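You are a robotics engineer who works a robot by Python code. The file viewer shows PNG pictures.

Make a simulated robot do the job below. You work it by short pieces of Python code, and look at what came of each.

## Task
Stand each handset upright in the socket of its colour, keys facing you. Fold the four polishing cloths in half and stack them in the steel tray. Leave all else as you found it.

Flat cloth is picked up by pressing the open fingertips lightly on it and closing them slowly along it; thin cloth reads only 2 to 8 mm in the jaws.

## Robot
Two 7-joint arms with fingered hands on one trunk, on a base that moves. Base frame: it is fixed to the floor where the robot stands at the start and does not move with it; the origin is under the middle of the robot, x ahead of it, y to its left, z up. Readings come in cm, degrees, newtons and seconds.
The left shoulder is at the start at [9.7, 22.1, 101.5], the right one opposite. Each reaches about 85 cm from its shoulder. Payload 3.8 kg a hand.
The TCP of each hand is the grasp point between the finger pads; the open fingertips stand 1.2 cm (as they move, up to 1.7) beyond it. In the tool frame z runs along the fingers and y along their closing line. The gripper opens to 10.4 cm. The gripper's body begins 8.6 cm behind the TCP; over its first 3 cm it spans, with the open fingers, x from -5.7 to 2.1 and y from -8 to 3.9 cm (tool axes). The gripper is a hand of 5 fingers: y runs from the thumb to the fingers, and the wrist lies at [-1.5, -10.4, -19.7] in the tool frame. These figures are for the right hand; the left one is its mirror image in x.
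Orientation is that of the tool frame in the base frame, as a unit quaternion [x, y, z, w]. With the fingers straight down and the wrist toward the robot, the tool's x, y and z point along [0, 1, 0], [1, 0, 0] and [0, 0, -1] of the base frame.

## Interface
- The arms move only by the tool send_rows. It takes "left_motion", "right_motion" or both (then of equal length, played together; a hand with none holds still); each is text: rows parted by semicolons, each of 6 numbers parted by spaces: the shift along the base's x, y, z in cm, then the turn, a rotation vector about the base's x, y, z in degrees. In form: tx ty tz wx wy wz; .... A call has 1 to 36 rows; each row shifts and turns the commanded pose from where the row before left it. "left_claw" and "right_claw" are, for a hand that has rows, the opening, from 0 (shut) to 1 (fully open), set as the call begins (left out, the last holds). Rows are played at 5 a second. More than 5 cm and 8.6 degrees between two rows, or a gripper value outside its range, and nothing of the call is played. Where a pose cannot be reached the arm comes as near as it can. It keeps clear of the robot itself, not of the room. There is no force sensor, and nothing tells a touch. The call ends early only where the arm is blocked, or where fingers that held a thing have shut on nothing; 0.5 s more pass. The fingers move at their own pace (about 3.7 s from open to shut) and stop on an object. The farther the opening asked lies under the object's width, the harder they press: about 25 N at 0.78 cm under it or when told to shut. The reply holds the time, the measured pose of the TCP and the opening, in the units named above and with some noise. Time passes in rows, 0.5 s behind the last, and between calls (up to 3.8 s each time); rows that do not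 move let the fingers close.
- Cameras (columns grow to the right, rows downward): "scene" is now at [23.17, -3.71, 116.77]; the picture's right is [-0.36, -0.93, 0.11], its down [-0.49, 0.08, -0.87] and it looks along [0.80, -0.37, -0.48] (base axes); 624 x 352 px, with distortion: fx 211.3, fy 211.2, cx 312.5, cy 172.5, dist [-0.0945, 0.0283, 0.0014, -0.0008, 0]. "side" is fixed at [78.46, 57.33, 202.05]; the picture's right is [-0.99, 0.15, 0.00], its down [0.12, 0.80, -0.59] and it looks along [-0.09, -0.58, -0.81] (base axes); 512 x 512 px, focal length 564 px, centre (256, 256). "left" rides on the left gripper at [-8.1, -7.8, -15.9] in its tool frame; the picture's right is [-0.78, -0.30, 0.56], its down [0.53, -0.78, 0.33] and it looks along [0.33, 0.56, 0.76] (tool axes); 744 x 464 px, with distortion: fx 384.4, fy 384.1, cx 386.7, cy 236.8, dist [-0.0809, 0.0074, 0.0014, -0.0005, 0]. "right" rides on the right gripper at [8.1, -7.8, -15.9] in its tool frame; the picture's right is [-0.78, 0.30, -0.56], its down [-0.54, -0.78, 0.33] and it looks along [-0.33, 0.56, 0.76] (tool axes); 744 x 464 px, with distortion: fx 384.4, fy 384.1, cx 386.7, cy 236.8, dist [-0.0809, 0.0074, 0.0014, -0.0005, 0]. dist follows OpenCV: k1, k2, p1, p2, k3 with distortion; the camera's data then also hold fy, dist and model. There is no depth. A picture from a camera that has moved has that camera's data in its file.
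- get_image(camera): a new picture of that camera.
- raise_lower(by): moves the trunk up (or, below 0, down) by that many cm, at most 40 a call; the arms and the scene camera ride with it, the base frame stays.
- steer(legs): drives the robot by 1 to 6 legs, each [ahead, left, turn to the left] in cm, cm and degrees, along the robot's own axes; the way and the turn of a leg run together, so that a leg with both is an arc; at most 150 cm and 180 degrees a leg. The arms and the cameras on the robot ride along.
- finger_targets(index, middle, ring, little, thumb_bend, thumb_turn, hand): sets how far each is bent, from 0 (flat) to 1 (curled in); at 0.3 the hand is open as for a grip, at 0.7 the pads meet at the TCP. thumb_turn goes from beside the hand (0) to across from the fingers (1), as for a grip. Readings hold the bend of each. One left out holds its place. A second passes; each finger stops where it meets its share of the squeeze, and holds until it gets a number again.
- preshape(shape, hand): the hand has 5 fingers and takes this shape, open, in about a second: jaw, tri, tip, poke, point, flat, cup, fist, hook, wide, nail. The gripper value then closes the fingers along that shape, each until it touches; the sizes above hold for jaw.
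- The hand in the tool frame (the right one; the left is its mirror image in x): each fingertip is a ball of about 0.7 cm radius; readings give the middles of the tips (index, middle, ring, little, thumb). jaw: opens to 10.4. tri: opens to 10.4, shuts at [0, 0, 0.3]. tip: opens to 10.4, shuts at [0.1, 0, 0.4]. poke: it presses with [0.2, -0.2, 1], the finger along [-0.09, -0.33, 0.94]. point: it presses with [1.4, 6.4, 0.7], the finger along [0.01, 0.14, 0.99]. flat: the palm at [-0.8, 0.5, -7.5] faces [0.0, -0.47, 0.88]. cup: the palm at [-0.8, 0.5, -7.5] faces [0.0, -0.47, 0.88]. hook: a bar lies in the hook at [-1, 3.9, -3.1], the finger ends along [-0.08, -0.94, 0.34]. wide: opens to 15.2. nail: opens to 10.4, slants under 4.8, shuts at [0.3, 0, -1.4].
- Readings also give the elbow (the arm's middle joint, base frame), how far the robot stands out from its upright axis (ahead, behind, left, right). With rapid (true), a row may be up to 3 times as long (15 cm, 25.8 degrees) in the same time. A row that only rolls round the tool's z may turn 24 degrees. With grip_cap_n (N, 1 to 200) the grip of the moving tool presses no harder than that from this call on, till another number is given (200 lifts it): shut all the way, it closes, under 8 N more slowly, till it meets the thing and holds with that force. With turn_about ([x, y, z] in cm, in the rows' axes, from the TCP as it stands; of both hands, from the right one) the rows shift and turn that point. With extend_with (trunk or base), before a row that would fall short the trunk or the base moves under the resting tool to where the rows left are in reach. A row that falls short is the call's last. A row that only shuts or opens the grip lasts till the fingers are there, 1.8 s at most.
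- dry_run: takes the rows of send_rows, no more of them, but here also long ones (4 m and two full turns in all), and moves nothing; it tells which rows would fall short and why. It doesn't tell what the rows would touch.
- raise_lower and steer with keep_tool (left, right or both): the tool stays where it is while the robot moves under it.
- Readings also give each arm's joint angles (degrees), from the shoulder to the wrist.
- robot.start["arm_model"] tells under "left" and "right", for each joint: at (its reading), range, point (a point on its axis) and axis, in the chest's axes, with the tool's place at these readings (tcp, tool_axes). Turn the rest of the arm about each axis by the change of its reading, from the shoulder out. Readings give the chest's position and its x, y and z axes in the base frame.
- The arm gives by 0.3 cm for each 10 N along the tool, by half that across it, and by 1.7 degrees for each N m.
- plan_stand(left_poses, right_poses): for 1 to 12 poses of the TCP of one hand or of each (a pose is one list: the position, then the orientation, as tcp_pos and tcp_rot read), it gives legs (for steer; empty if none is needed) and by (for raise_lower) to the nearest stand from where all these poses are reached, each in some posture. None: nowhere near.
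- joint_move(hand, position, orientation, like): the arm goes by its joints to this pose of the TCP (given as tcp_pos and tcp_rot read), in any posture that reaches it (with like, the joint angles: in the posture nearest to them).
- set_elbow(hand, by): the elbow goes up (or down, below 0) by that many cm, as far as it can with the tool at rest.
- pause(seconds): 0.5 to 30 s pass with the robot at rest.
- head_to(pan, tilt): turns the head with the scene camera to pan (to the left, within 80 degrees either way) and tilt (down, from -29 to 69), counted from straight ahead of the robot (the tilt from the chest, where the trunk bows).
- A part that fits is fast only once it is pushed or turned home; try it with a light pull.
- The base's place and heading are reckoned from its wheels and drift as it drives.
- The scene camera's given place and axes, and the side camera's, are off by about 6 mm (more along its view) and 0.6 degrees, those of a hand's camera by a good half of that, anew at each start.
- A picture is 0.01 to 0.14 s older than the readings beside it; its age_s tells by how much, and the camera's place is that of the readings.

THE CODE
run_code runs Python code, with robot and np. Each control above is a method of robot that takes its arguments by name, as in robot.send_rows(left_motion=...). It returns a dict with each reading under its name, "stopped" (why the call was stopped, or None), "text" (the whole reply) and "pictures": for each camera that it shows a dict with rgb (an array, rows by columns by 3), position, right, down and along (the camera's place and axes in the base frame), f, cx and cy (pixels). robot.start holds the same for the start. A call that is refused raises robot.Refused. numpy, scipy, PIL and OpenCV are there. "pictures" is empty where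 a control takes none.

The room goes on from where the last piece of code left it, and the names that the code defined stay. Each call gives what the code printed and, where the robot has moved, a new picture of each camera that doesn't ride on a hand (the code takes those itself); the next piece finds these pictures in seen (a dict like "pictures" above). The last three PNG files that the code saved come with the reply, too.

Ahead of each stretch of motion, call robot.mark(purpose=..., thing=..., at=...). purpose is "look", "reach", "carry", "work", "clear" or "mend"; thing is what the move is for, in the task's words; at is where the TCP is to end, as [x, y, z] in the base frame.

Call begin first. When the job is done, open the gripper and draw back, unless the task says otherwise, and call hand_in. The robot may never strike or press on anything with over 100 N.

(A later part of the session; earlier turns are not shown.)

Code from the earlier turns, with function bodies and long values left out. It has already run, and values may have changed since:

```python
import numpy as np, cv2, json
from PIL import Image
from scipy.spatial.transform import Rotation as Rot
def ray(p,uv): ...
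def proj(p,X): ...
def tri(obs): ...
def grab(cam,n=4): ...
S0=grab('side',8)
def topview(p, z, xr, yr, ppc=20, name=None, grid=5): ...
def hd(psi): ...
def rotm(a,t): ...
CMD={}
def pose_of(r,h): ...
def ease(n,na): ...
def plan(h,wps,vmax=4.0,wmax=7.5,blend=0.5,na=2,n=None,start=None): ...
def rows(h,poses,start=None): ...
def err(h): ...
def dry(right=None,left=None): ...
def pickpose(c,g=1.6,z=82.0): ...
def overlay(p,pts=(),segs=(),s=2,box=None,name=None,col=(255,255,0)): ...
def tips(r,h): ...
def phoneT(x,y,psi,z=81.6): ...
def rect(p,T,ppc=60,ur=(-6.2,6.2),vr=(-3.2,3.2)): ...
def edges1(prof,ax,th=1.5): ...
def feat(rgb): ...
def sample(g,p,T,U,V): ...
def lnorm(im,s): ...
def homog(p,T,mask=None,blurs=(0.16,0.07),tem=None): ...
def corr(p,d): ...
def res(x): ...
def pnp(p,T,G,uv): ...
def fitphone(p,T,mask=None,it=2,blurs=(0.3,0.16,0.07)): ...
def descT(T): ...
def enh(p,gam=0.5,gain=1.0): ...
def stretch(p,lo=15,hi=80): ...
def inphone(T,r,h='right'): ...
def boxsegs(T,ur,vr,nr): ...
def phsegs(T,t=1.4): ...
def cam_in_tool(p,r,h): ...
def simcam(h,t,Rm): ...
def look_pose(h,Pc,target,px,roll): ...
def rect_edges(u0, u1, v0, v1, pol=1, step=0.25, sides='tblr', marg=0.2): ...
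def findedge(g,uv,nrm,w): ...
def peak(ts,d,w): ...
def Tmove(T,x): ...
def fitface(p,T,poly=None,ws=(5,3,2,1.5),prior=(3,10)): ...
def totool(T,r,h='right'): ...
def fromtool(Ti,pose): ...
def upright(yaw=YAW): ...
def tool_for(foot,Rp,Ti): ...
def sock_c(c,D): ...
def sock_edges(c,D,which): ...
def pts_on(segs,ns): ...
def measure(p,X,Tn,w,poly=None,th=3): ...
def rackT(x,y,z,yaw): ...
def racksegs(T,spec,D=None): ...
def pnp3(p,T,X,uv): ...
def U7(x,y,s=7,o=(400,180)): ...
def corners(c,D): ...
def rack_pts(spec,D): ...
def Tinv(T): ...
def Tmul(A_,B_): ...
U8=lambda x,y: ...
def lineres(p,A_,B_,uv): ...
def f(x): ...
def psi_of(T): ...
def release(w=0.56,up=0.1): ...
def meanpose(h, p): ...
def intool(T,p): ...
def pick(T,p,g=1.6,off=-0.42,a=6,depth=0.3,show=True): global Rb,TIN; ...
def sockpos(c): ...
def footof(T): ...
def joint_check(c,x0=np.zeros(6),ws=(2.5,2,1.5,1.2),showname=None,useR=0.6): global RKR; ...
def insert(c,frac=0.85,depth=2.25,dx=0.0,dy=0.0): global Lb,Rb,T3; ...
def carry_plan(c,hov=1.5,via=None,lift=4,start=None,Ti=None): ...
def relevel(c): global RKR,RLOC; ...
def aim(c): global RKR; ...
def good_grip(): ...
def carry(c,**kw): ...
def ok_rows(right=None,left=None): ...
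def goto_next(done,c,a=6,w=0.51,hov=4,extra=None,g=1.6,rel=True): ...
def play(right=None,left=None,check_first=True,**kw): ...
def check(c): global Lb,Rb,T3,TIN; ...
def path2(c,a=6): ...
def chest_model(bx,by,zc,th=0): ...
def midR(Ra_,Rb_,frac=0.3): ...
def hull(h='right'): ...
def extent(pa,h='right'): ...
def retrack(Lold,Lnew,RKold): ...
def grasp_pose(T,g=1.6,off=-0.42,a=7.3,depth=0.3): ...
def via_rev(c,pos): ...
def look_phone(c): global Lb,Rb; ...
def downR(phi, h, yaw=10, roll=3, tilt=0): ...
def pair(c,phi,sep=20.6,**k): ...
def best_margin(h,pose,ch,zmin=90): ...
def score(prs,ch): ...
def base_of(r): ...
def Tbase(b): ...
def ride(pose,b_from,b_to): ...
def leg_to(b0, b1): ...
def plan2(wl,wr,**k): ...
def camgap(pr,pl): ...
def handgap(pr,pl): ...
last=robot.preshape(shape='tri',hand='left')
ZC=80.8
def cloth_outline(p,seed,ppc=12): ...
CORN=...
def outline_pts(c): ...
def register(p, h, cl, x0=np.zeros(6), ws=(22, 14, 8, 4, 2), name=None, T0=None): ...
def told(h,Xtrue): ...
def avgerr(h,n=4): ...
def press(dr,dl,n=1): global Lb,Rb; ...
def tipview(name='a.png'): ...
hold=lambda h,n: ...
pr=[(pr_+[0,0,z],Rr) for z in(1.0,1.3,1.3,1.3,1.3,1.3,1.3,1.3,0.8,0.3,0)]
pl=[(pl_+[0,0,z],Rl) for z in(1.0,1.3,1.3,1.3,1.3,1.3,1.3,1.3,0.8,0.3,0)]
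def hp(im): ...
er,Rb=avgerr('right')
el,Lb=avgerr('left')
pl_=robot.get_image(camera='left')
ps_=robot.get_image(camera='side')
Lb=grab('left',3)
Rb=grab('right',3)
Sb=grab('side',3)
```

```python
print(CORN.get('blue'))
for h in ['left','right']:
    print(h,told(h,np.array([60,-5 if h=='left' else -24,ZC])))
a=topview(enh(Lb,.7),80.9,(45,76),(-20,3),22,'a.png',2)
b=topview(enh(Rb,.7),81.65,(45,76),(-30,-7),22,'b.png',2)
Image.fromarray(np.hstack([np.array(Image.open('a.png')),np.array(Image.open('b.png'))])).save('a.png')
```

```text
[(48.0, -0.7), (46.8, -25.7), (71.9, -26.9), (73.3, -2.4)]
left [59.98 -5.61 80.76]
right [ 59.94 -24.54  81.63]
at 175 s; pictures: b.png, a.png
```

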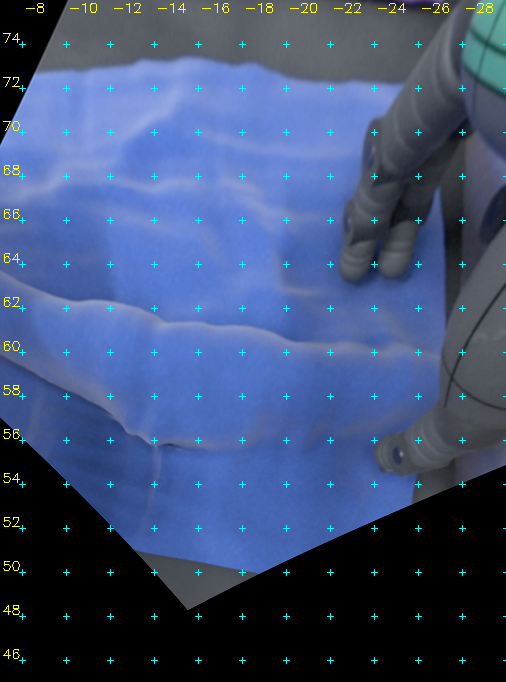

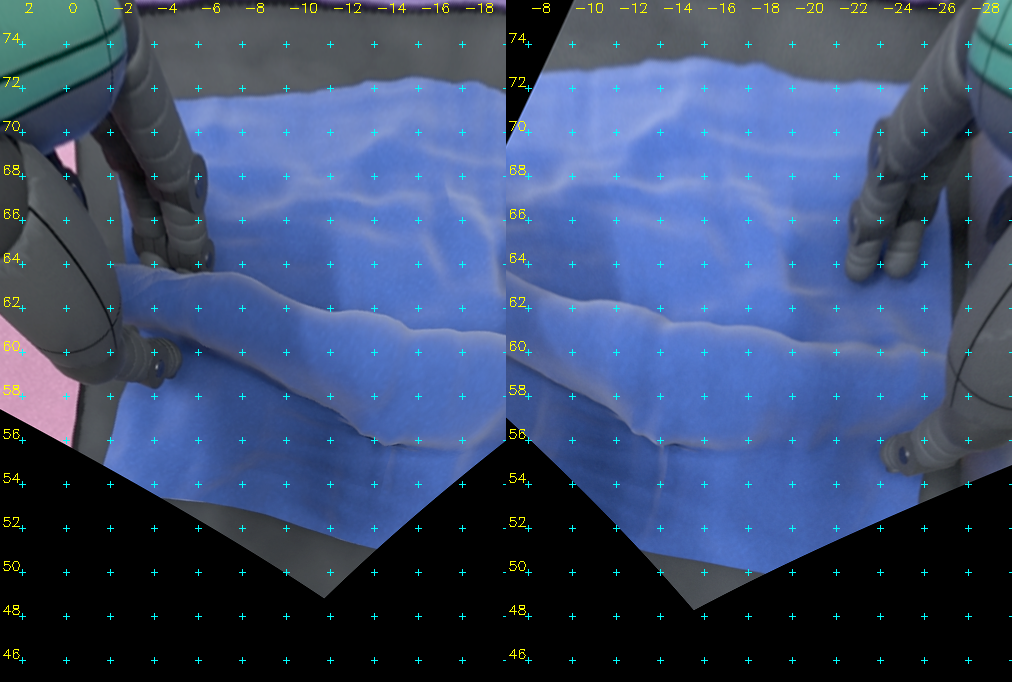

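```python
def about(pose,pt,Rd,shift=(0,0,0)):
    return (pt+Rd@(pose[0]-pt)+np.array(shift,float),Rd@pose[1])
robot.mark(purpose='work',thing='blue polishing cloth',at=[63.0,-4.8,81.1])
P={}
for h,ang,adv in(('left',6.0,1.9),('right',2.2,1.25)):
    p0=CMD[h];th=tips(last,h)[4];ax=np.array([0,-1.,0])
    Rd=rotm(ax,np.radians(ang));f=hd(-3)
    P[h]=[about(p0,th,rotm(ax,np.radians(ang*.6)),[0,0,-.08]),about(p0,th,Rd,f*adv*.2+[0,0,-.13]),about(p0,th,Rd,f*adv*.55+[0,0,-.13]),about(p0,th,Rd,f*adv*.9+[0,0,-.13]),about(p0,th,rotm(ax,np.radians(ang*.4)),f*adv+[0,0,-.12]),about(p0,th,np.eye(3),f*adv+[0,0,-.1])]
r=play(P['right'],P['left'],lc=0.22)
er,Rb=avgerr('right');el,Lb=avgerr('left');print(er,el)
print(tips(last,'left').round(2),tips(last,'right').round(2))
def both_top(xr=(45,76),yl=(-20,3),yr=(-30,-7),zl=80.9,zr=81.65):
    topview(enh(Lb,.7),zl,xr,yl,22,'t1.png',2);topview(enh(Rb,.7),zr,xr,yr,22,'t2.png',2)
    Image.fromarray(np.hstack([np.array(Image.open('t1.png')),np.array(Image.open('t2.png'))])).save('a.png')
    import os;os.remove('t1.png');os.remove('t2.png')
both_top()
```

```text
t=176.9 right 6 rows; at [61.28, -24.5, 81.91] err [-0.05 -0.01  0.06] [ 0.  -0.5 -0. ] open 6.63 q [ 27.  21. -53. 115.   1. -84.  52.]
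t=176.9 left 6 rows; at [62.72, -4.95, 81.25] err [-0.31 -0.09  0.24] [0.  0.5 0.3] open 2.28 q [ 16.  53. -33. 122.  29. -62.  37.]
[ 0.01 -0.02  0.06] [-0.04 -0.06  0.16]
[[64.29 -6.1  80.92]
 [64.75 -4.45 80.84]
 [62.54 -2.2  86.87]
 [62.55 -0.98 87.39]
 [60.56 -4.54 80.94]] [[ 65.31 -23.17  81.68]
 [ 65.48 -24.92  81.6 ]
 [ 60.67 -27.15  87.34]
 [ 60.68 -28.31  88.01]
 [ 57.24 -24.95  81.48]]
at 177 s; pictures: scene, side, a.png
```

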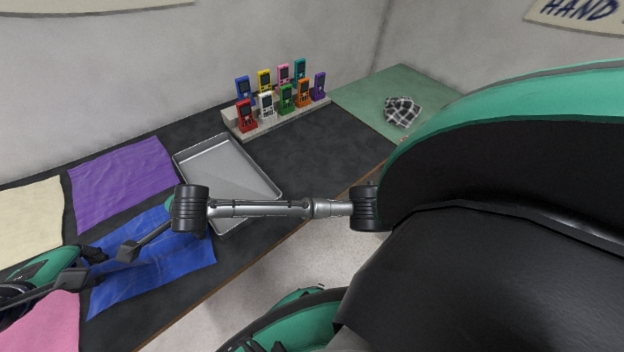

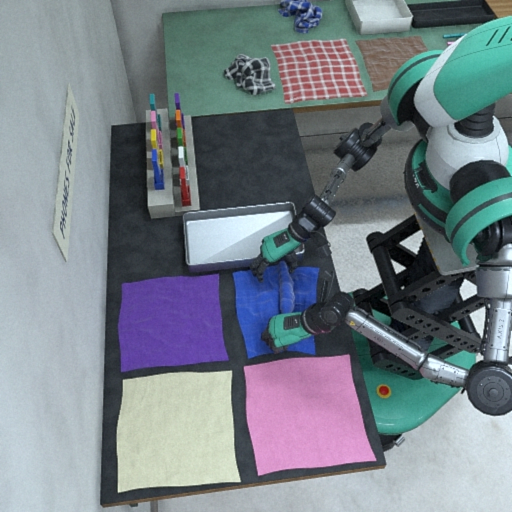

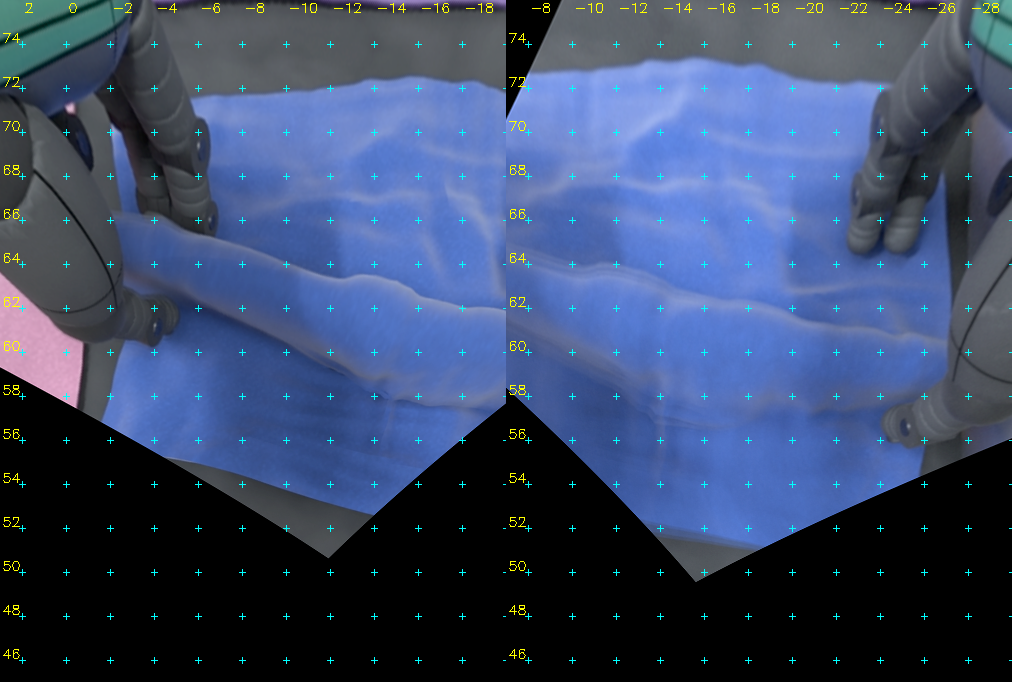

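```python
robot.mark(purpose='work',thing='blue polishing cloth',at=[64.6,-24.6,81.9])
f=hd(-3);n=13
Pr=[(CMD['right'][0]+f*min(3.2,0.28*(k+1))-[0,0,.05],CMD['right'][1]) for k in range(n)]
Pl=[(CMD['left'][0]+f*min(1.0,0.28*(k+1)),CMD['left'][1]) for k in range(n)]
r=play(Pr,Pl,rc=0,lc=0)
er,Rb=avgerr('right');el,Lb=avgerr('left');print(er,el)
print(tips(last,'left').round(2),tips(last,'right').round(2))
both_top()
Image.fromarray(np.hstack([enh(Lb,.7)['rgb'],enh(Rb,.7)['rgb']]).astype(np.uint8)).save('b.png')
```

```text
t=181.4 right 13 rows; at [64.53, -24.59, 81.79] err [ 0.01  0.06 -0.01] [ 0.  -0.2 -0.2] open 0.0 q [ 30.  19. -51. 109.   4. -82.  50.]
t=181.4 left 13 rows; at [63.87, -4.88, 81.2] err [-0.16  0.03  0.19] [0.2 0.3 0.2] open 0.0 q [ 18.  52. -33. 119.  30. -61.  36.]
[0.03 0.05 0.01] [-0.15  0.02  0.23]
[[63.61 -5.77 80.92]
 [63.81 -3.91 80.97]
 [63.89 -2.14 87.74]
 [63.96 -0.96 88.19]
 [62.7  -4.78 80.94]] [[ 64.06 -23.8   81.66]
 [ 64.27 -25.56  81.62]
 [ 63.86 -27.39  88.06]
 [ 63.97 -28.45  88.45]
 [ 63.02 -24.8   81.61]]
at 181 s; pictures: scene, side, a.png, b.png
```

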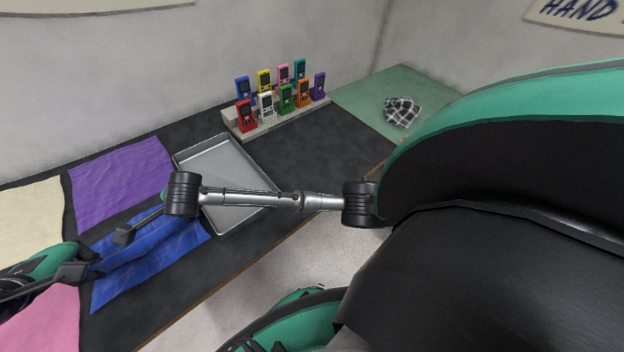

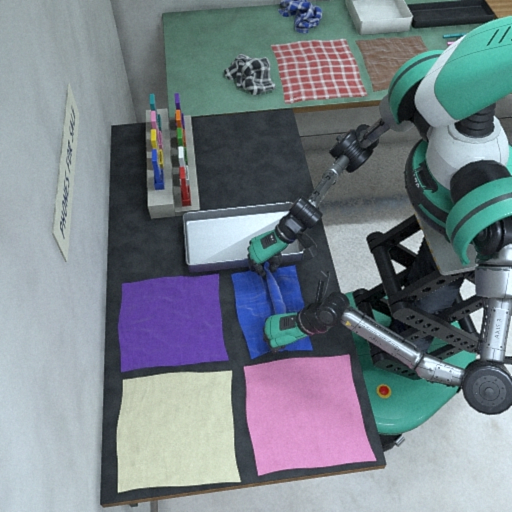

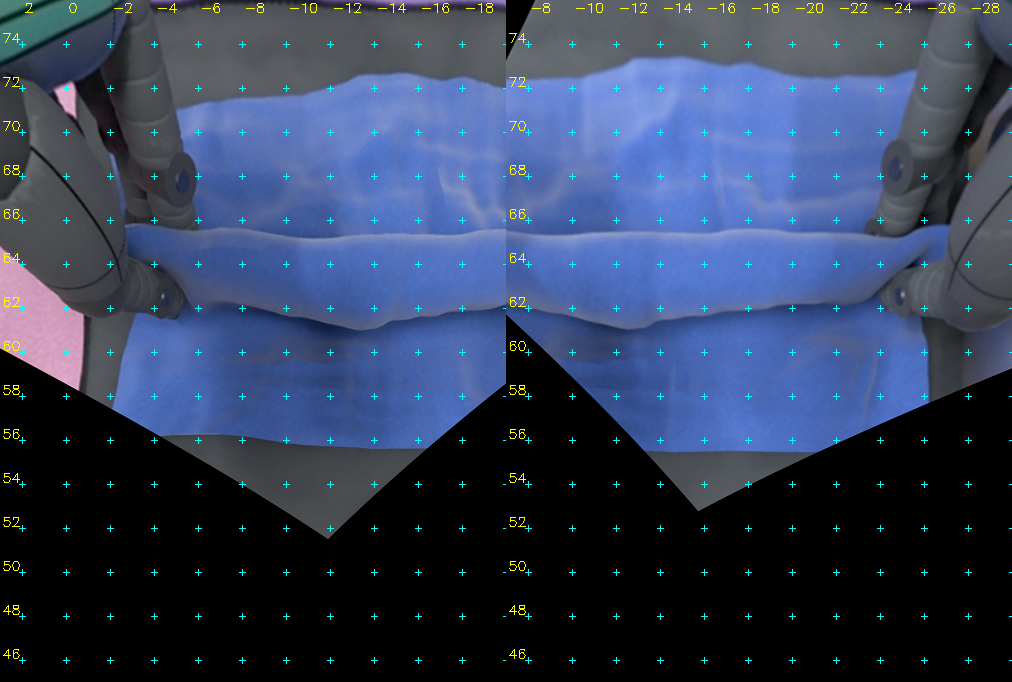

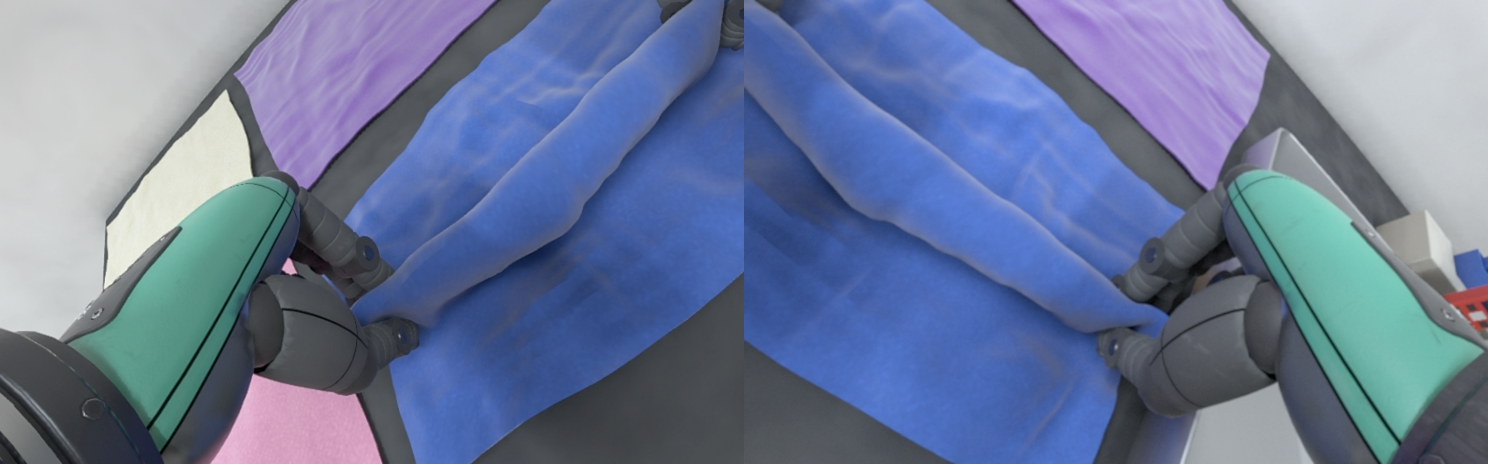

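```python
res=[]
for tl in (0,10,20,30):
  prs=[pair([68,-41,94],-90,sep=20,tilt=tl*.5,yaw=9,roll=1.4),pair([68,-33.5,84.5],-90,sep=20,tilt=tl,yaw=9,roll=1.4)]
  out=[]
  for by in (-24,-18,-12,-6,0,6):
    row=[]
    for th in (-20,-30,-40,-50,-60):
        row.append(score(prs,chest_model(22.5,by,118.9,th)))
    print(tl,by,row)
  print()
```

```text
0 -24 [[50, 16], [53, 11], [49, 5], [41, -1], [35, -1]]
0 -18 [[33, 22], [53, 16], [55, 12], [46, 5], [39, -1]]
0 -12 [[4, 20], [35, 23], [56, 20], [53, 14], [45, 7]]
0 -6 [[-1, 17], [4, 21], [35, 23], [58, 19], [53, 12]]
0 0 [[-1, 21], [-1, 23], [1, 25], [32, 25], [59, 18]]
0 6 [[-1, 26], [-1, 28], [-2, 30], [-1, 31], [26, 21]]

10 -24 [[52, 9], [54, 5], [48, -1], [41, -1], [34, -1]]
10 -18 [[39, 16], [56, 10], [53, 5], [45, -1], [39, -1]]
10 -12 [[12, 18], [43, 19], [58, 11], [51, 7], [43, 3]]
10 -6 [[-1, 17], [12, 20], [43, 19], [59, 14], [50, 9]]
10 0 [[-1, 15], [-1, 19], [10, 21], [41, 21], [59, 15]]
10 6 [[-1, 17], [-1, 19], [-1, 23], [5, 26], [35, 19]]

20 -24 [[54, 2], [58, -1], [48, -1], [40, -1], [33, -1]]
20 -18 [[44, 7], [60, 3], [53, 0], [46, -1], [38, -1]]
20 -12 [[18, 11], [49, 10], [60, 5], [51, 4], [44, -1]]
20 -6 [[-1, 11], [20, 12], [51, 13], [58, 9], [49, 5]]
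20 0 [[-1, 13], [-1, 15], [18, 18], [49, 14], [57, 11]]
20 6 [[-1, 19], [-1, 19], [-1, 19], [14, 19], [44, 16]]

30 -24 [[53, -1], [56, -1], [47, -1], [39, -1], [33, -1]]
30 -18 [[47, -1], [57, -1], [54, -1], [45, -1], [37, -1]]
30 -12 [[24, 9], [52, 3], [61, 4], [52, 2], [44, -1]]
30 -6 [[-1, 7], [26, 10], [57, 9], [58, 8], [50, 4]]
30 0 [[-1, 14], [-1, 17], [25, 12], [56, 12], [58, 9]]
30 6 [[-1, 15], [-1, 18], [-1, 19], [22, 16], [51, 14]]
at 181 s; pictures: none, as the robot has not moved
```

```python
robot.mark(purpose='carry',thing='blue polishing cloth',at=[66.5,-24.6,95.6])
pr,pl=plan2([(CMD['left'][0]+[0,0,5],None),(CMD['left'][0]+[2.3,0,13.8],None)],[(CMD['right'][0]+[0,0,5],None),(CMD['right'][0]+[2.0,0,13.8],None)],vmax=2.2)
r=play(pr,pl)
er,Rb=avgerr('right');el,Lb=avgerr('left')
Image.fromarray(np.hstack([enh(Lb,.7)['rgb'],enh(Rb,.7)['rgb']]).astype(np.uint8)).save('b.png')
```

```text
Traceback (most recent call last):
  File "code92", line 2, in <module>
    pr,pl=plan2([(CMD['left'][0]+[0,0,5],None),(CMD['left'][0]+[2.3,0,13.8],None)],[(CMD['right'][0]+[0,0,5],None),(CMD['right'][0]+[2.0,0,13.8],None)],vmax=2.2)
          ~~~~~^^^^^^^^^^^^^^^^^^^^^^^^^^^^^^^^^^^^^^^^^^^^^^^^^^^^^^^^^^^^^^^^^^^^^^^^^^^^^^^^^^^^^^^^^^^^^^^^^^^^^^^^^^^^^^^^^^^^^^^^^^^^^^^^^^^^^^^^^^^^^^^^^^
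  File "code69", line 16, in plan2
    a_=plan('left',wl,**k);b_=plan('right',wr,**k);n=max(len(a_),len(b_))
  File "code12", line 32, in plan
    Pp,Q=dense(wps,vmax,wmax,blend); c=(len(Pp)-1)/20
         ~~~~~^^^^^^^^^^^^^^^^^^^^^
  File "code12", line 14, in dense
    c=max(np.linalg.norm(p1-p0)/vmax,ang(Ra,Rb)/wmax); n=max(1,int(np.ceil(c*20)))
                                     ~~~^^^^^^^
TypeError: 'float' object is not callable
at 181 s; pictures: none, as the robot has not moved
```

```python
def ang(Ra,Rb_): return np.degrees(Rot.from_matrix(Rb_@Ra.T).magnitude())
robot.mark(purpose='carry',thing='blue polishing cloth',at=[66.5,-24.6,95.6])
pr,pl=plan2([(CMD['left'][0]+[0,0,5],None),(CMD['left'][0]+[2.3,0,13.8],None)],[(CMD['right'][0]+[0,0,5],None),(CMD['right'][0]+[2.0,0,13.8],None)],vmax=2.2)
r=play(pr,pl)
def hands(name='b.png'):
    global Rb,Lb
    Rb=grab('right',2);Lb=grab('left',2)
    Image.fromarray(np.hstack([enh(Lb,.7)['rgb'],enh(Rb,.7)['rgb']]).astype(np.uint8)).save(name)
hands()
```

```text
t=184.3 right 9 rows; at [66.57, -24.54, 95.55] err [ 0.05  0.11 -0.05] [ 0.  -0.2 -0. ] open 0.0 q [  43.   14.  -44.  114.   13. -101.   44.]
t=184.3 left 9 rows; at [66.32, -4.9, 94.79] err [-0.01  0.01 -0.02] [0.  0.2 0.2] open 0.0 q [ 34.  52. -27. 124.  44. -80.  33.]
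at 185 s; pictures: scene, side, b.png
```

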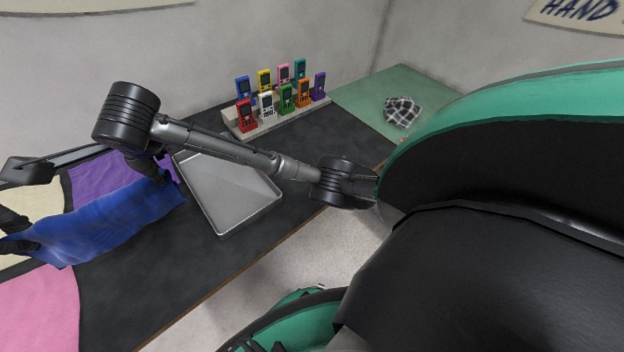

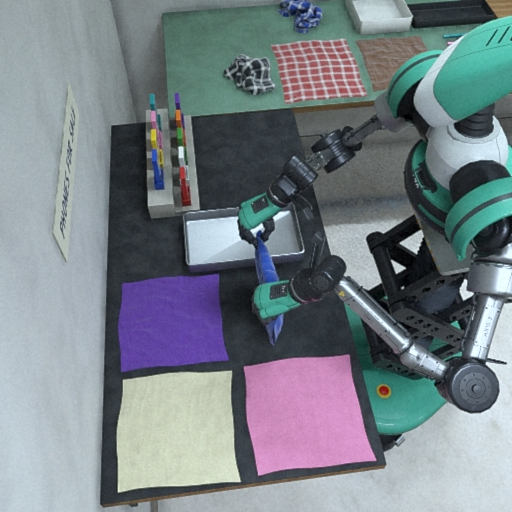

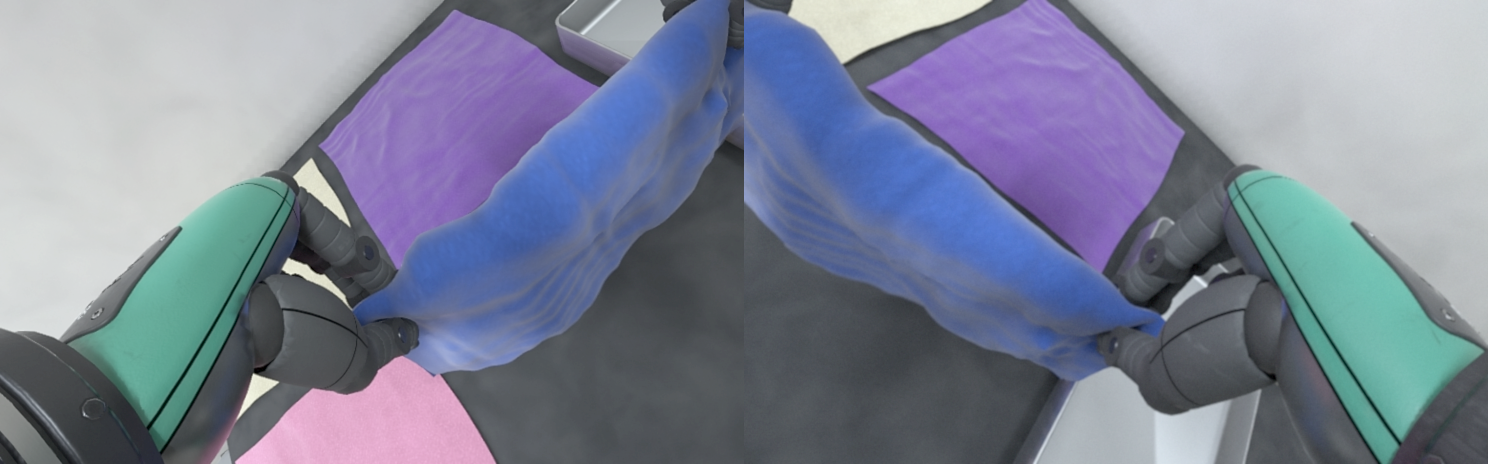

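```python
Sc=grab('scene',3)
def planeview(p,o,u,v,ur,vr,ppc,name=None,grid=2):
    U,V=np.meshgrid(np.arange(ur[0],ur[1],1/ppc),np.arange(vr[1],vr[0],-1/ppc))
    X=np.array(o)+U[...,None]*np.array(u)+V[...,None]*np.array(v)
    uv=np.array(proj(p,X.reshape(-1,3))).reshape(U.shape+(2,)).astype(np.float32)
    im=cv2.remap(np.ascontiguousarray(p['rgb']).astype(np.uint8),uv[...,0],uv[...,1],cv2.INTER_CUBIC)
    for a_ in np.arange(np.ceil(ur[0]/grid)*grid,ur[1],grid):
        cv2.putText(im,'%g'%a_,(int((a_-ur[0])*ppc),12),0,.4,(255,255,0))
        for b_ in np.arange(np.ceil(vr[0]/grid)*grid,vr[1],grid):
            cv2.drawMarker(im,(int((a_-ur[0])*ppc),int((vr[1]-b_)*ppc)),(0,255,255),0,5)
    for b_ in np.arange(np.ceil(vr[0]/grid)*grid,vr[1],grid): cv2.putText(im,'%g'%b_,(0,int((vr[1]-b_)*ppc)),0,.4,(255,255,0))
    if name: Image.fromarray(im).save(name)
    return im
i1=planeview(enh(Sc,.6),[65.3,0,0],[0,-1,0],[0,0,1],(-3,31),(82,102),22)
i2=planeview(enh(Lb,.7),[65.3,0,0],[0,-1,0],[0,0,1],(-3,31),(82,102),22)
Image.fromarray(np.vstack([i1,i2])).save('a.png')
```

```text
at 187 s; pictures: a.png
```

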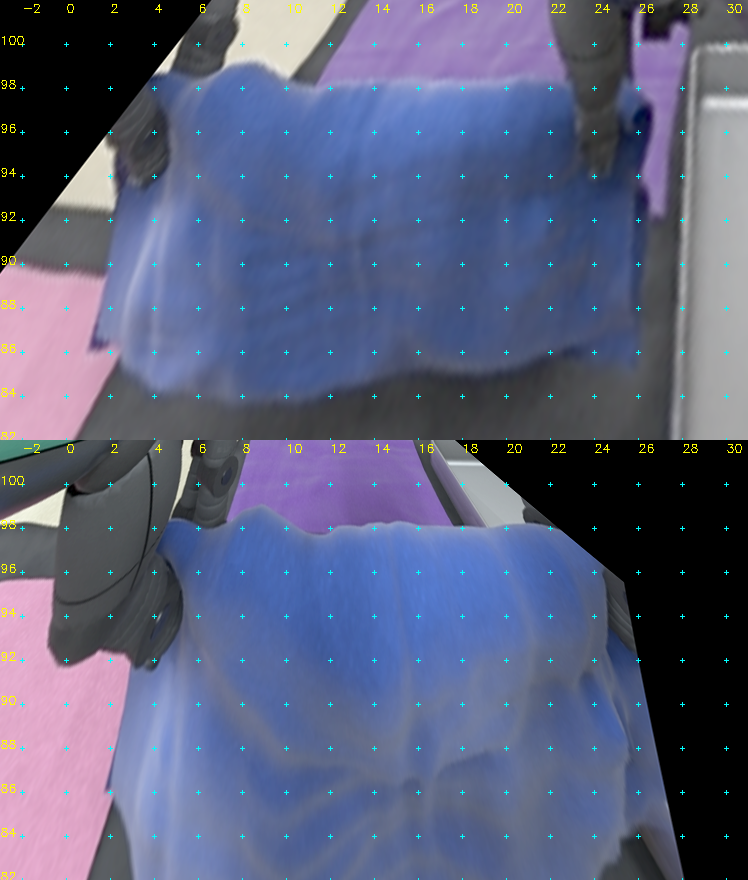

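```python
def T2(p1,u1,p2,u2):
    d1=np.array(ray(p1,u1)).ravel();d2=np.array(ray(p2,u2)).ravel();o1=np.array(p1['position']);o2=np.array(p2['position'])
    t=np.linalg.lstsq(np.c_[d1,-d2],o2-o1,rcond=None)[0];A=o1+t[0]*d1;B=o2+t[1]*d2
    return ((A+B)/2).round(1),round(np.linalg.norm(A-B),2)
i1=overlay(enh(Sc,.6),s=3.5,box=(0,150,210,290));Image.fromarray(i1).save('a.png')
Sb=grab('side',3);overlay(enh(Sb,.7),s=5,box=(220,210,330,360),name='c.png')
```

```text
at 187 s; pictures: a.png, c.png
```

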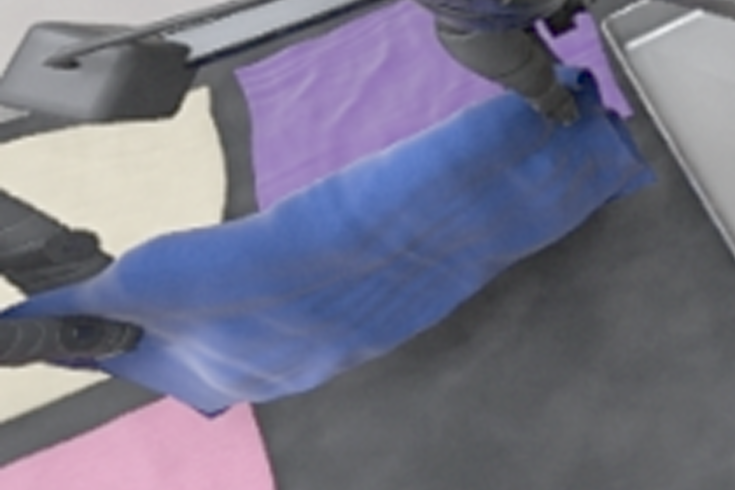

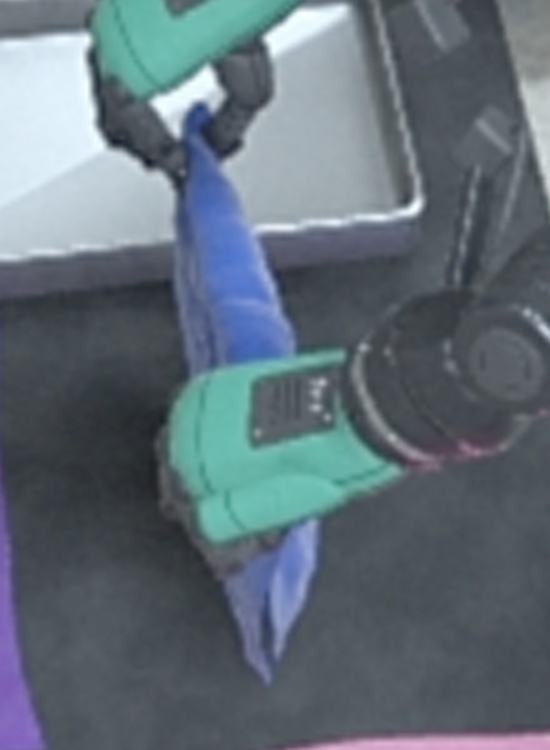

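```python
print(tri([(Sc,np.array([212/3.5,150+417/3.5])),(Sb,np.array([220+269/5,210+686/5])),(Lb,np.array([435,377.]))]))
print(tri([(Sc,np.array([655/3.5,150+180/3.5])),(Rb,np.array([331,381.]))]))
b0=base_of(last);b1=(22.5,0,-50);print(b0,leg_to(b0,b1))
for s in np.linspace(0,1,6):
    lg=np.array(leg_to(b0,b1))*s;t=np.radians(lg[2])
    V=np.array([[np.sin(t),-(1-np.cos(t))],[1-np.cos(t),np.sin(t)]])/t if s else np.eye(2)
    d=Tbase(b0)[1][:2,:2]@V@lg[:2];bb=(b0[0]+d[0],b0[1]+d[1],b0[2]+lg[2])
    print(np.round(bb,1),ride(CMD['left'],b0,bb)[0].round(1),ride(CMD['right'],b0,bb)[0].round(1))
```

```text
(array([65.53, -1.08, 85.41]), [array([ 3.2, -0.3]), array([-0.4, -0.8]), array([-6.1,  3.1])])
(array([ 64.14, -26.39,  87.38]), [array([ 0.6, -2.6]), array([-9.4,  2.3])])
[ 18.21 -24.46   0.2 ] [-6.616940641790219, 24.7774864639411, -50.2]
[ 18.2 -24.5   0.2] [66.3 -4.9 94.8] [ 66.5 -24.7  95.6]
[ 17.3 -19.4  -9.8] [68.1 -8.6 94.8] [ 64.8 -28.   95.6]
[ 17.3 -14.3 -19.9] [ 69.2 -12.5  94.8] [ 62.6 -31.1  95.6]
[ 18.2  -9.2 -29.9] [ 69.6 -16.5  94.8] [ 59.9 -33.7  95.6]
[ 19.9  -4.4 -40. ] [ 69.3 -20.5  94.8] [ 56.7 -35.7  95.6]
[ 22.5   0.  -50. ] [ 68.3 -24.5  94.8] [ 53.3 -37.2  95.6]
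at 187 s; pictures: none, as the robot has not moved
```

```python
def go(b1,**k):
    global last
    b0=base_of(last);lg=leg_to(b0,b1)
    r=robot.steer(legs=[[round(v,2) for v in lg]],**k);last=r
    for h in('left','right'): CMD[h]=pose_of(last,h)
    print('t',r['time'],'base',base_of(r),'stopped',r['stopped'],'L',r['left_tcp_pos'],'R',r['right_tcp_pos'],'open',r['left_opening'],r['right_opening'])
    return r
robot.mark(purpose='carry',thing='blue polishing cloth',at=[53.3,-37.2,95.6])
r=go((22.5,0,-50))
hands()
```

```text
t 190.0 base [ 22.8    1.11 -49.3 ] stopped None L [68.7, -23.03, 94.77] R [53.93, -36.0, 95.51] open 0.0 0.0
at 190 s; pictures: scene, side, b.png
```

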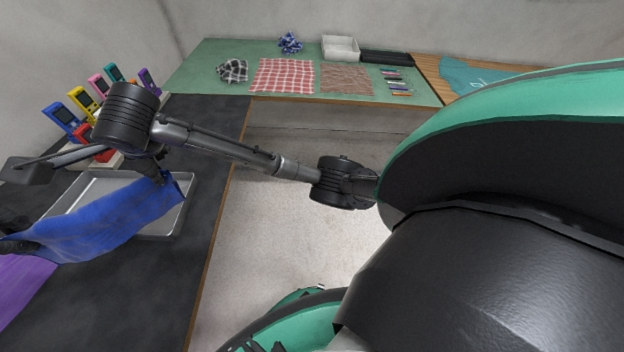

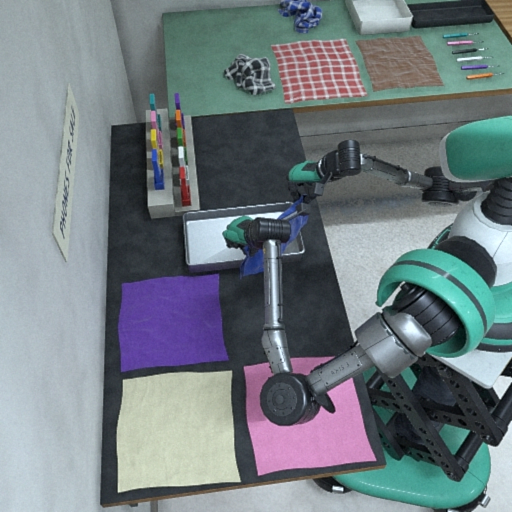

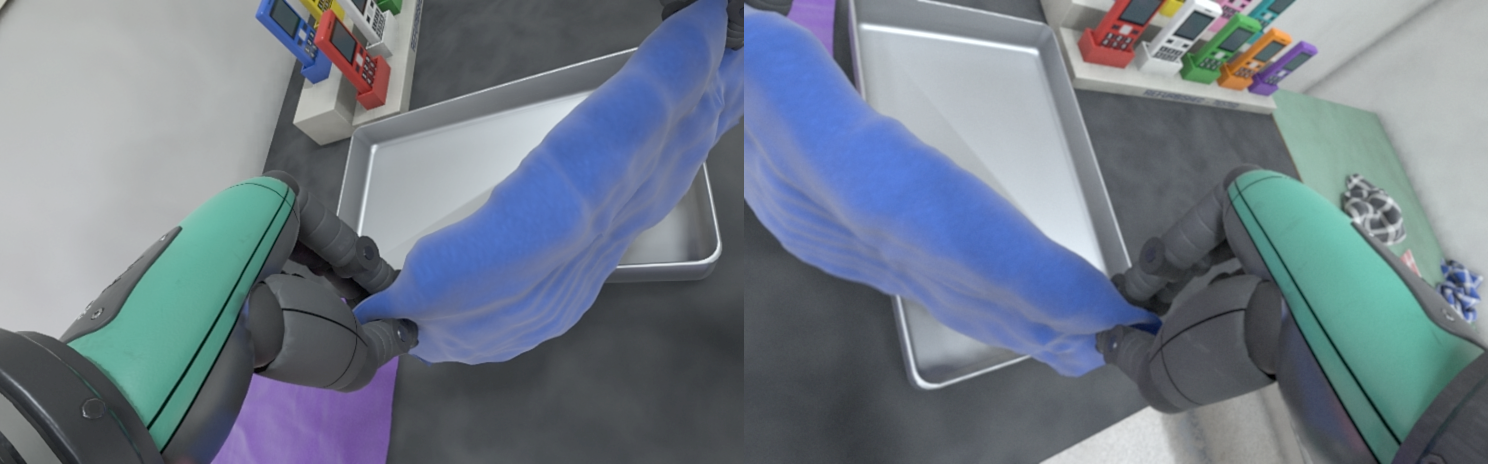

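```python
def tv(p,z,xr,yr,ppc=16,grid=2):
    return planeview(p,[0,0,z],[0,-1,0],[1,0,0],(-yr[1],-yr[0]),xr,ppc,grid=grid)
i1=tv(Lb,84.2,(48,88),(-50,-22),18);i2=tv(Rb,85.0,(48,88),(-50,-22),18);i3=tv(S0,84.3,(48,88),(-50,-22),18)
Image.fromarray(np.hstack([i1,i2,i3])).save('a.png')
i1=tv(Lb,80.6,(48,88),(-50,-22),18);i2=tv(Rb,81.4,(48,88),(-50,-22),18);i3=tv(S0,80.9,(48,88),(-50,-22),18)
Image.fromarray(np.hstack([i1,i2,i3])).save('b.png')
print(last['text'])
```

```text
time: 190.0
left_tcp_pos: [68.7, -23.03, 94.77]
left_tcp_rot: [0.969, 0.247, -0.009, 0.013]
left_opening: 0.0
left_shape: tri
left_bend: [0.71, 0.72, 1.0, 1.0, 0.68, 1.0]
left_fingertips: [[-0.88, -0.01, 0.33], [0.9, -0.21, 0.32], [2.55, -0.42, -6.6], [3.71, -0.59, -7.08], [-0.1, -1.11, 0.29]]
left_joint angles: [33.6, 51.6, -27.4, 124.1, 44.1, -79.9, 33.0]
left_elbow: [66.01, 18.39, 102.7]
right_tcp_pos: [53.93, -36.0, 95.51]
right_tcp_rot: [0.918, 0.395, 0.016, 0.005]
right_opening: 0.0
right_shape: tri
right_bend: [0.71, 0.73, 1.0, 1.0, 0.63, 1.0]
right_fingertips: [[0.77, -0.16, 0.24], [-0.89, -0.43, 0.21], [-2.58, -0.33, -6.65], [-3.68, -0.5, -7.0], [0.08, -1.25, 0.16]]
right_joint angles: [43.4, 13.5, -43.6, 114.2, 13.0, -100.7, 43.9]
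right_elbow: [17.38, -34.1, 96.92]
trunk travel left (down, up): [-26.1, 19.6]
robot x, y, heading: [22.8, 1.11, -49.3]
stands out: [53.0, 38.0, 52.0, 36.0]
chest position: [22.59, 0.98, 118.88]
chest axes: [[0.6503, -0.7528, -0.1024], [0.7568, 0.6537, 0.0005], [0.0665, -0.0778, 0.9947]]
head pan, tilt: [-42.0, 47.9]
at 190 s; pictures: a.png, b.png
```

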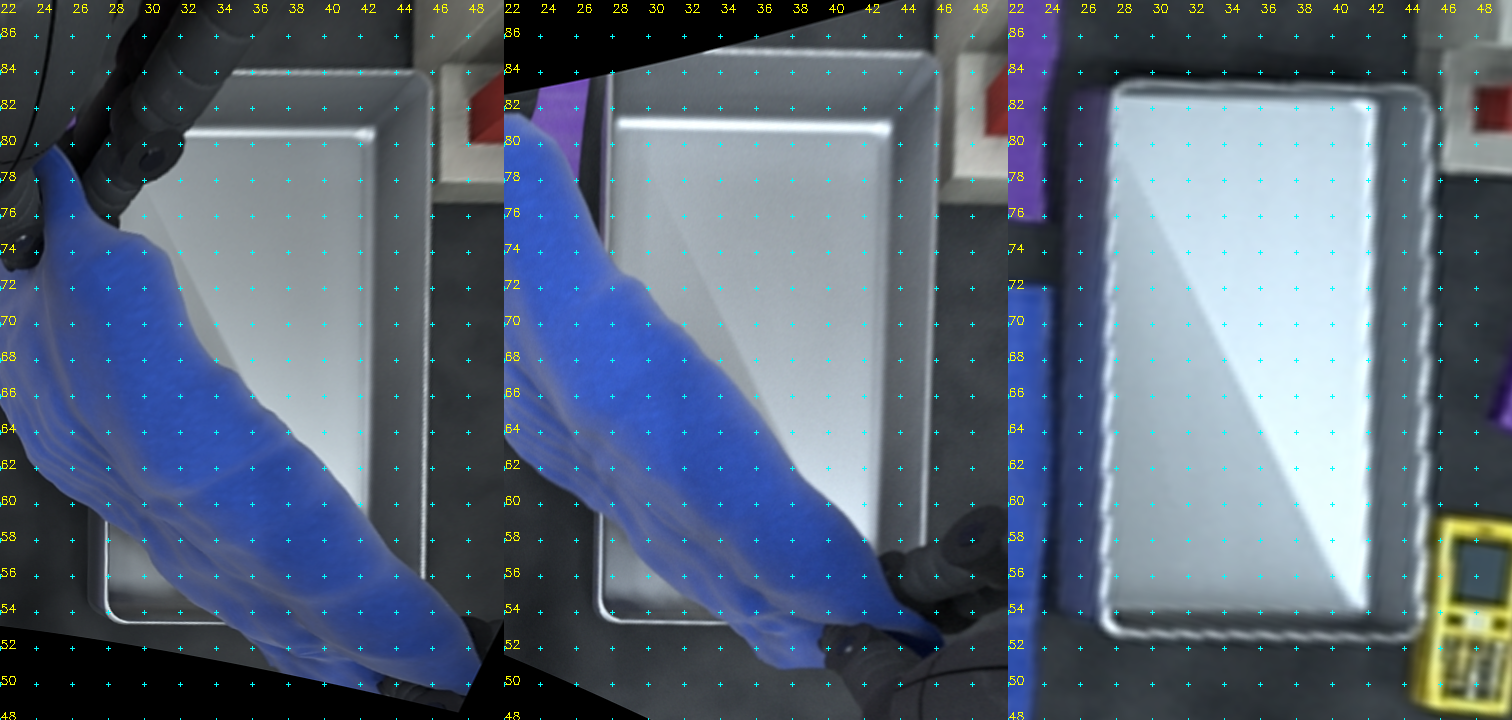

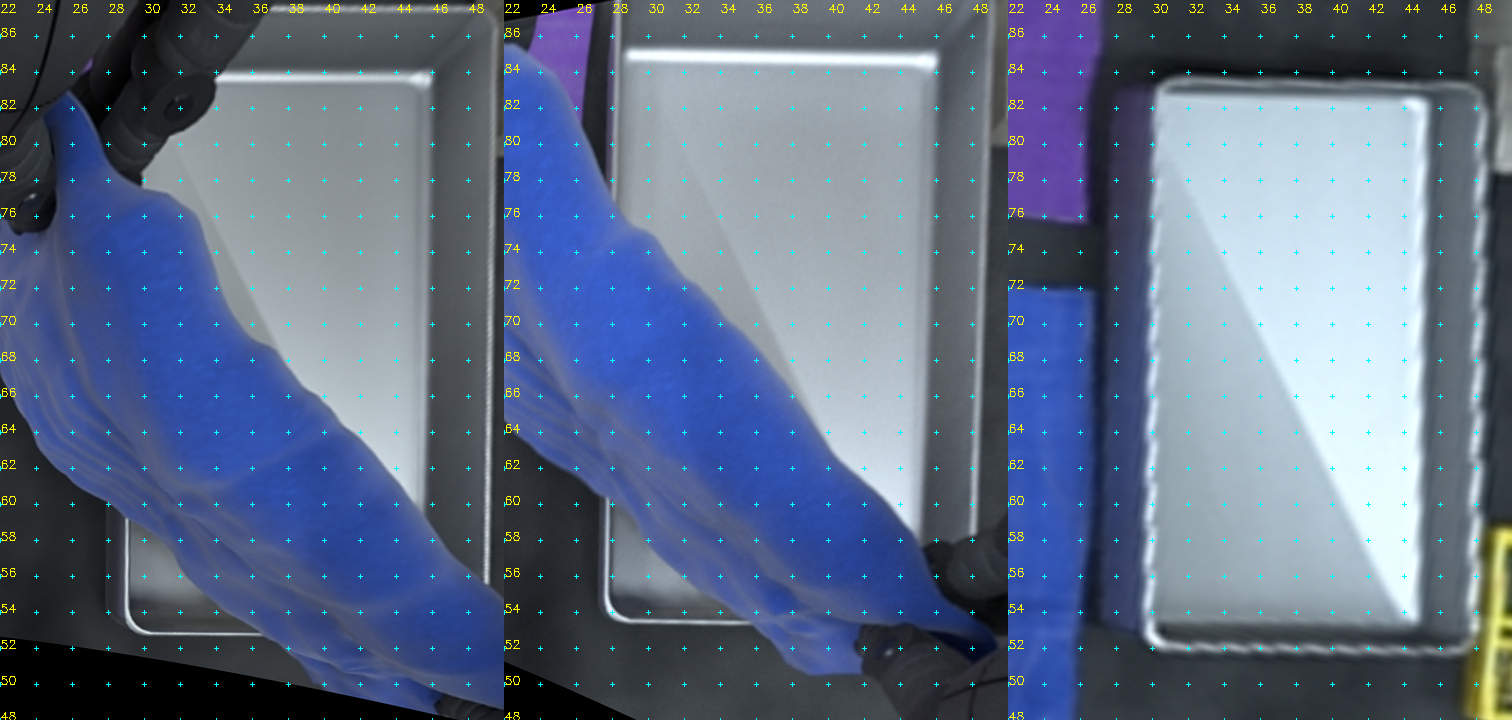

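```python
def pairpath(wps,vmax=3.0,wmax=6.0,blend=0.5,na=2,n=None):
    # wps: (centre xyz, heading of the line right->left, added tilt); both hands move as one rigid pair
    L0,R0=CMD['left'],CMD['right'];c0=(L0[0]+R0[0])/2;d=L0[0]-R0[0];a0=np.degrees(np.arctan2(d[1],d[0]))
    F0=Rot.from_euler('z',a0,degrees=True).as_matrix()
    W=[(np.array(c,float),Rot.from_euler('ZX',[a_,-t_],degrees=True).as_matrix()) for c,a_,t_ in wps]
    pa=plan('left',W,vmax=vmax,wmax=wmax,blend=blend,na=na,n=n,start=(c0,F0))
    mk=lambda X:[(c+F@F0.T@(X[0]-c0),F@F0.T@X[1]) for c,F in pa]
    return mk(R0),mk(L0)
def pairnow():
    L0,R0=CMD['left'],CMD['right'];d=L0[0]-R0[0];return ((L0[0]+R0[0])/2).round(2),round(np.degrees(np.arctan2(d[1],d[0])),1),round(np.linalg.norm(d[:2]),2)
print(pairnow())
pr,pl=pairpath([([64.5,-36,96.3],21,1),([68.3,-43.2,95.3],-1.3,3),([68.3,-43.7,92],-1.3,4)],vmax=2.4,wmax=5.5)
print(len(pr),pl[-1][0],pl[-1][1].round(2),pr[-1][0]);extent(pl,'left');extent(pr,'right');print(camgap(pr,pl))
print(np.array([np.r_[a_[0],b_[0]] for a_,b_ in zip(pl,pr)]).round(1))
_=dry(pr,pl)
```

```text
(array([ 61.32, -29.52,  95.14]), np.float64(41.3), np.float64(19.66))
12 [ 78.13 -43.95  91.63] [[ 0.97 -0.24 -0.03]
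 [-0.24 -0.97 -0.08]
 [-0.01  0.09 -1.  ]] [ 58.47 -43.45  92.37]
hand extent min [ 55.9 -49.   90.2] max [ 84.5 -13.2 115.1]
hand extent min [ 44.9 -48.9  91. ] max [ 67.9 -22.6 115.8]
Traceback (most recent call last):
  File "code99", line 13, in <module>
    print(len(pr),pl[-1][0],pl[-1][1].round(2),pr[-1][0]);extent(pl,'left');extent(pr,'right');print(camgap(pr,pl))
                                                                                                     ~~~~~~^^^^^^^
  File "code69", line 18, in camgap
    def camgap(pr,pl): return min(np.linalg.norm(simcam('right',*a_)['position']-simcam('left',*b_)['position']) for a_,b_ in zip(pr,pl))
                              ~~~^^^^^^^^^^^^^^^^^^^^^^^^^^^^^^^^^^^^^^^^^^^^^^^^^^^^^^^^^^^^^^^^^^^^^^^^^^^^^^^^^^^^^^^^^^^^^^^^^^^^^^^^
  File "code69", line 18, in <genexpr>
    def camgap(pr,pl): return min(np.linalg.norm(simcam('right',*a_)['position']-simcam('left',*b_)['position']) for a_,b_ in zip(pr,pl))
                                                 ~~~~~~^^^^^^^^^^^^^
  File "code22", line 6, in simcam
    q={k:P[h][k] for k in('f','fy','cx','cy','dist')}; M=CT[h][1]@Rm.T
         ~~~~^^^
TypeError: list indices must be integers or slices, not str
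at 190 s; pictures: none, as the robot has not moved
```

```python
P={'left':Lb,'right':Rb}
print(camgap(pr,pl))
print(np.array([np.r_[a_[0],b_[0]] for a_,b_ in zip(pl,pr)]).round(1))
_=dry(pr,pl)
W=np.array([p+hull('left')@Rm.T for p,Rm in pl]).reshape(-1,3);print(W[W[:,1]<-47.5].round(1)[-12:])
```

```text
7.00347693802534
[[ 69.2 -23.8  94.9  54.  -36.3  95.6]
 [ 70.  -25.3  95.1  54.2 -36.9  95.8]
 [ 71.3 -27.7  95.3  54.5 -37.8  96.1]
 [ 72.5 -30.   95.6  54.9 -38.7  96.4]
 [ 73.7 -32.4  95.8  55.3 -39.5  96.6]
 [ 74.8 -34.9  95.7  55.9 -40.3  96.5]
 [ 75.8 -37.3  95.5  56.5 -41.1  96.2]
 [ 76.8 -39.8  95.2  57.3 -41.8  96. ]
 [ 77.7 -42.1  94.9  58.  -42.6  95.7]
 [ 78.1 -43.5  93.7  58.4 -43.1  94.4]
 [ 78.1 -43.8  92.3  58.5 -43.3  93.1]
 [ 78.1 -43.9  91.6  58.5 -43.5  92.4]]
every row is in reach
left fingertips at the last pose, as now bent (base frame): [[77.2, -43.7, 91.4], [79.0, -43.9, 91.3], [80.9, -43.4, 98.2], [82.1, -43.6, 98.7], [78.3, -42.8, 91.3]]
right fingertips at the last pose, as now bent (base frame): [[59.3, -43.1, 92.1], [57.5, -43.0, 92.2], [55.8, -42.5, 98.9], [54.6, -42.5, 99.3], [58.5, -42.0, 92.1]]
[[ 76.1 -47.7  93.1]
 [ 77.9 -48.2  93. ]
 [ 74.4 -48.5  98.2]
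 [ 82.9 -48.6  96.9]
 [ 76.1 -48.   91.7]
 [ 77.9 -48.5  91.7]
 [ 74.5 -48.7  96.9]
 [ 82.9 -48.9  95.6]
 [ 76.1 -48.2  91. ]
 [ 77.9 -48.6  91. ]
 [ 74.5 -48.8  96.2]
 [ 82.9 -49.   94.9]]
at 194 s; pictures: scene, side
```

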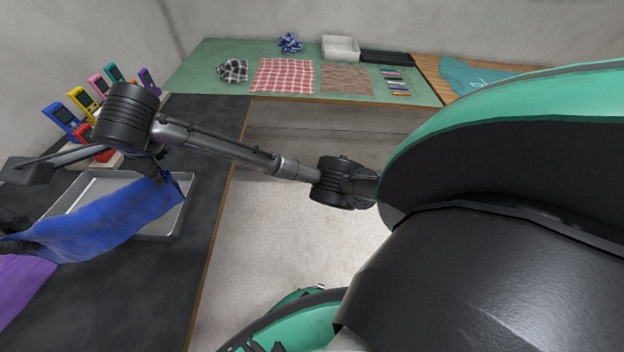

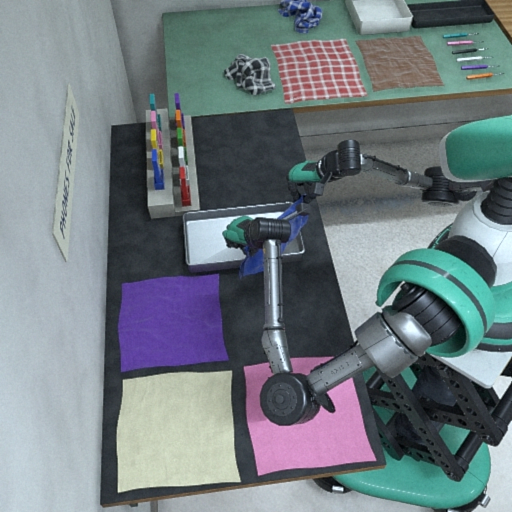

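```python
robot.mark(purpose='carry',thing='blue polishing cloth',at=[58.5,-43.5,92.4])
r=play(pr,pl)
hands()
Sb=grab('side',3);overlay(enh(Sb,.8),s=5,box=(170,150,330,290),name='c.png')
```

```text
t=197.3 right 12 rows; at [58.46, -43.38, 92.36] err [-0.01  0.07 -0.01] [ 0.  0. -0.] open 0.0 q [  61.    7.  -60.   84.    7. -107.   85.]
t=197.3 left 12 rows; at [78.15, -43.88, 91.64] err [0.02 0.07 0.01] [-0.   0.  -0.1] open 0.0 q [ 75.  11. -36.  31.  70. -67. -53.]
at 198 s; pictures: scene, side, b.png, c.png
```

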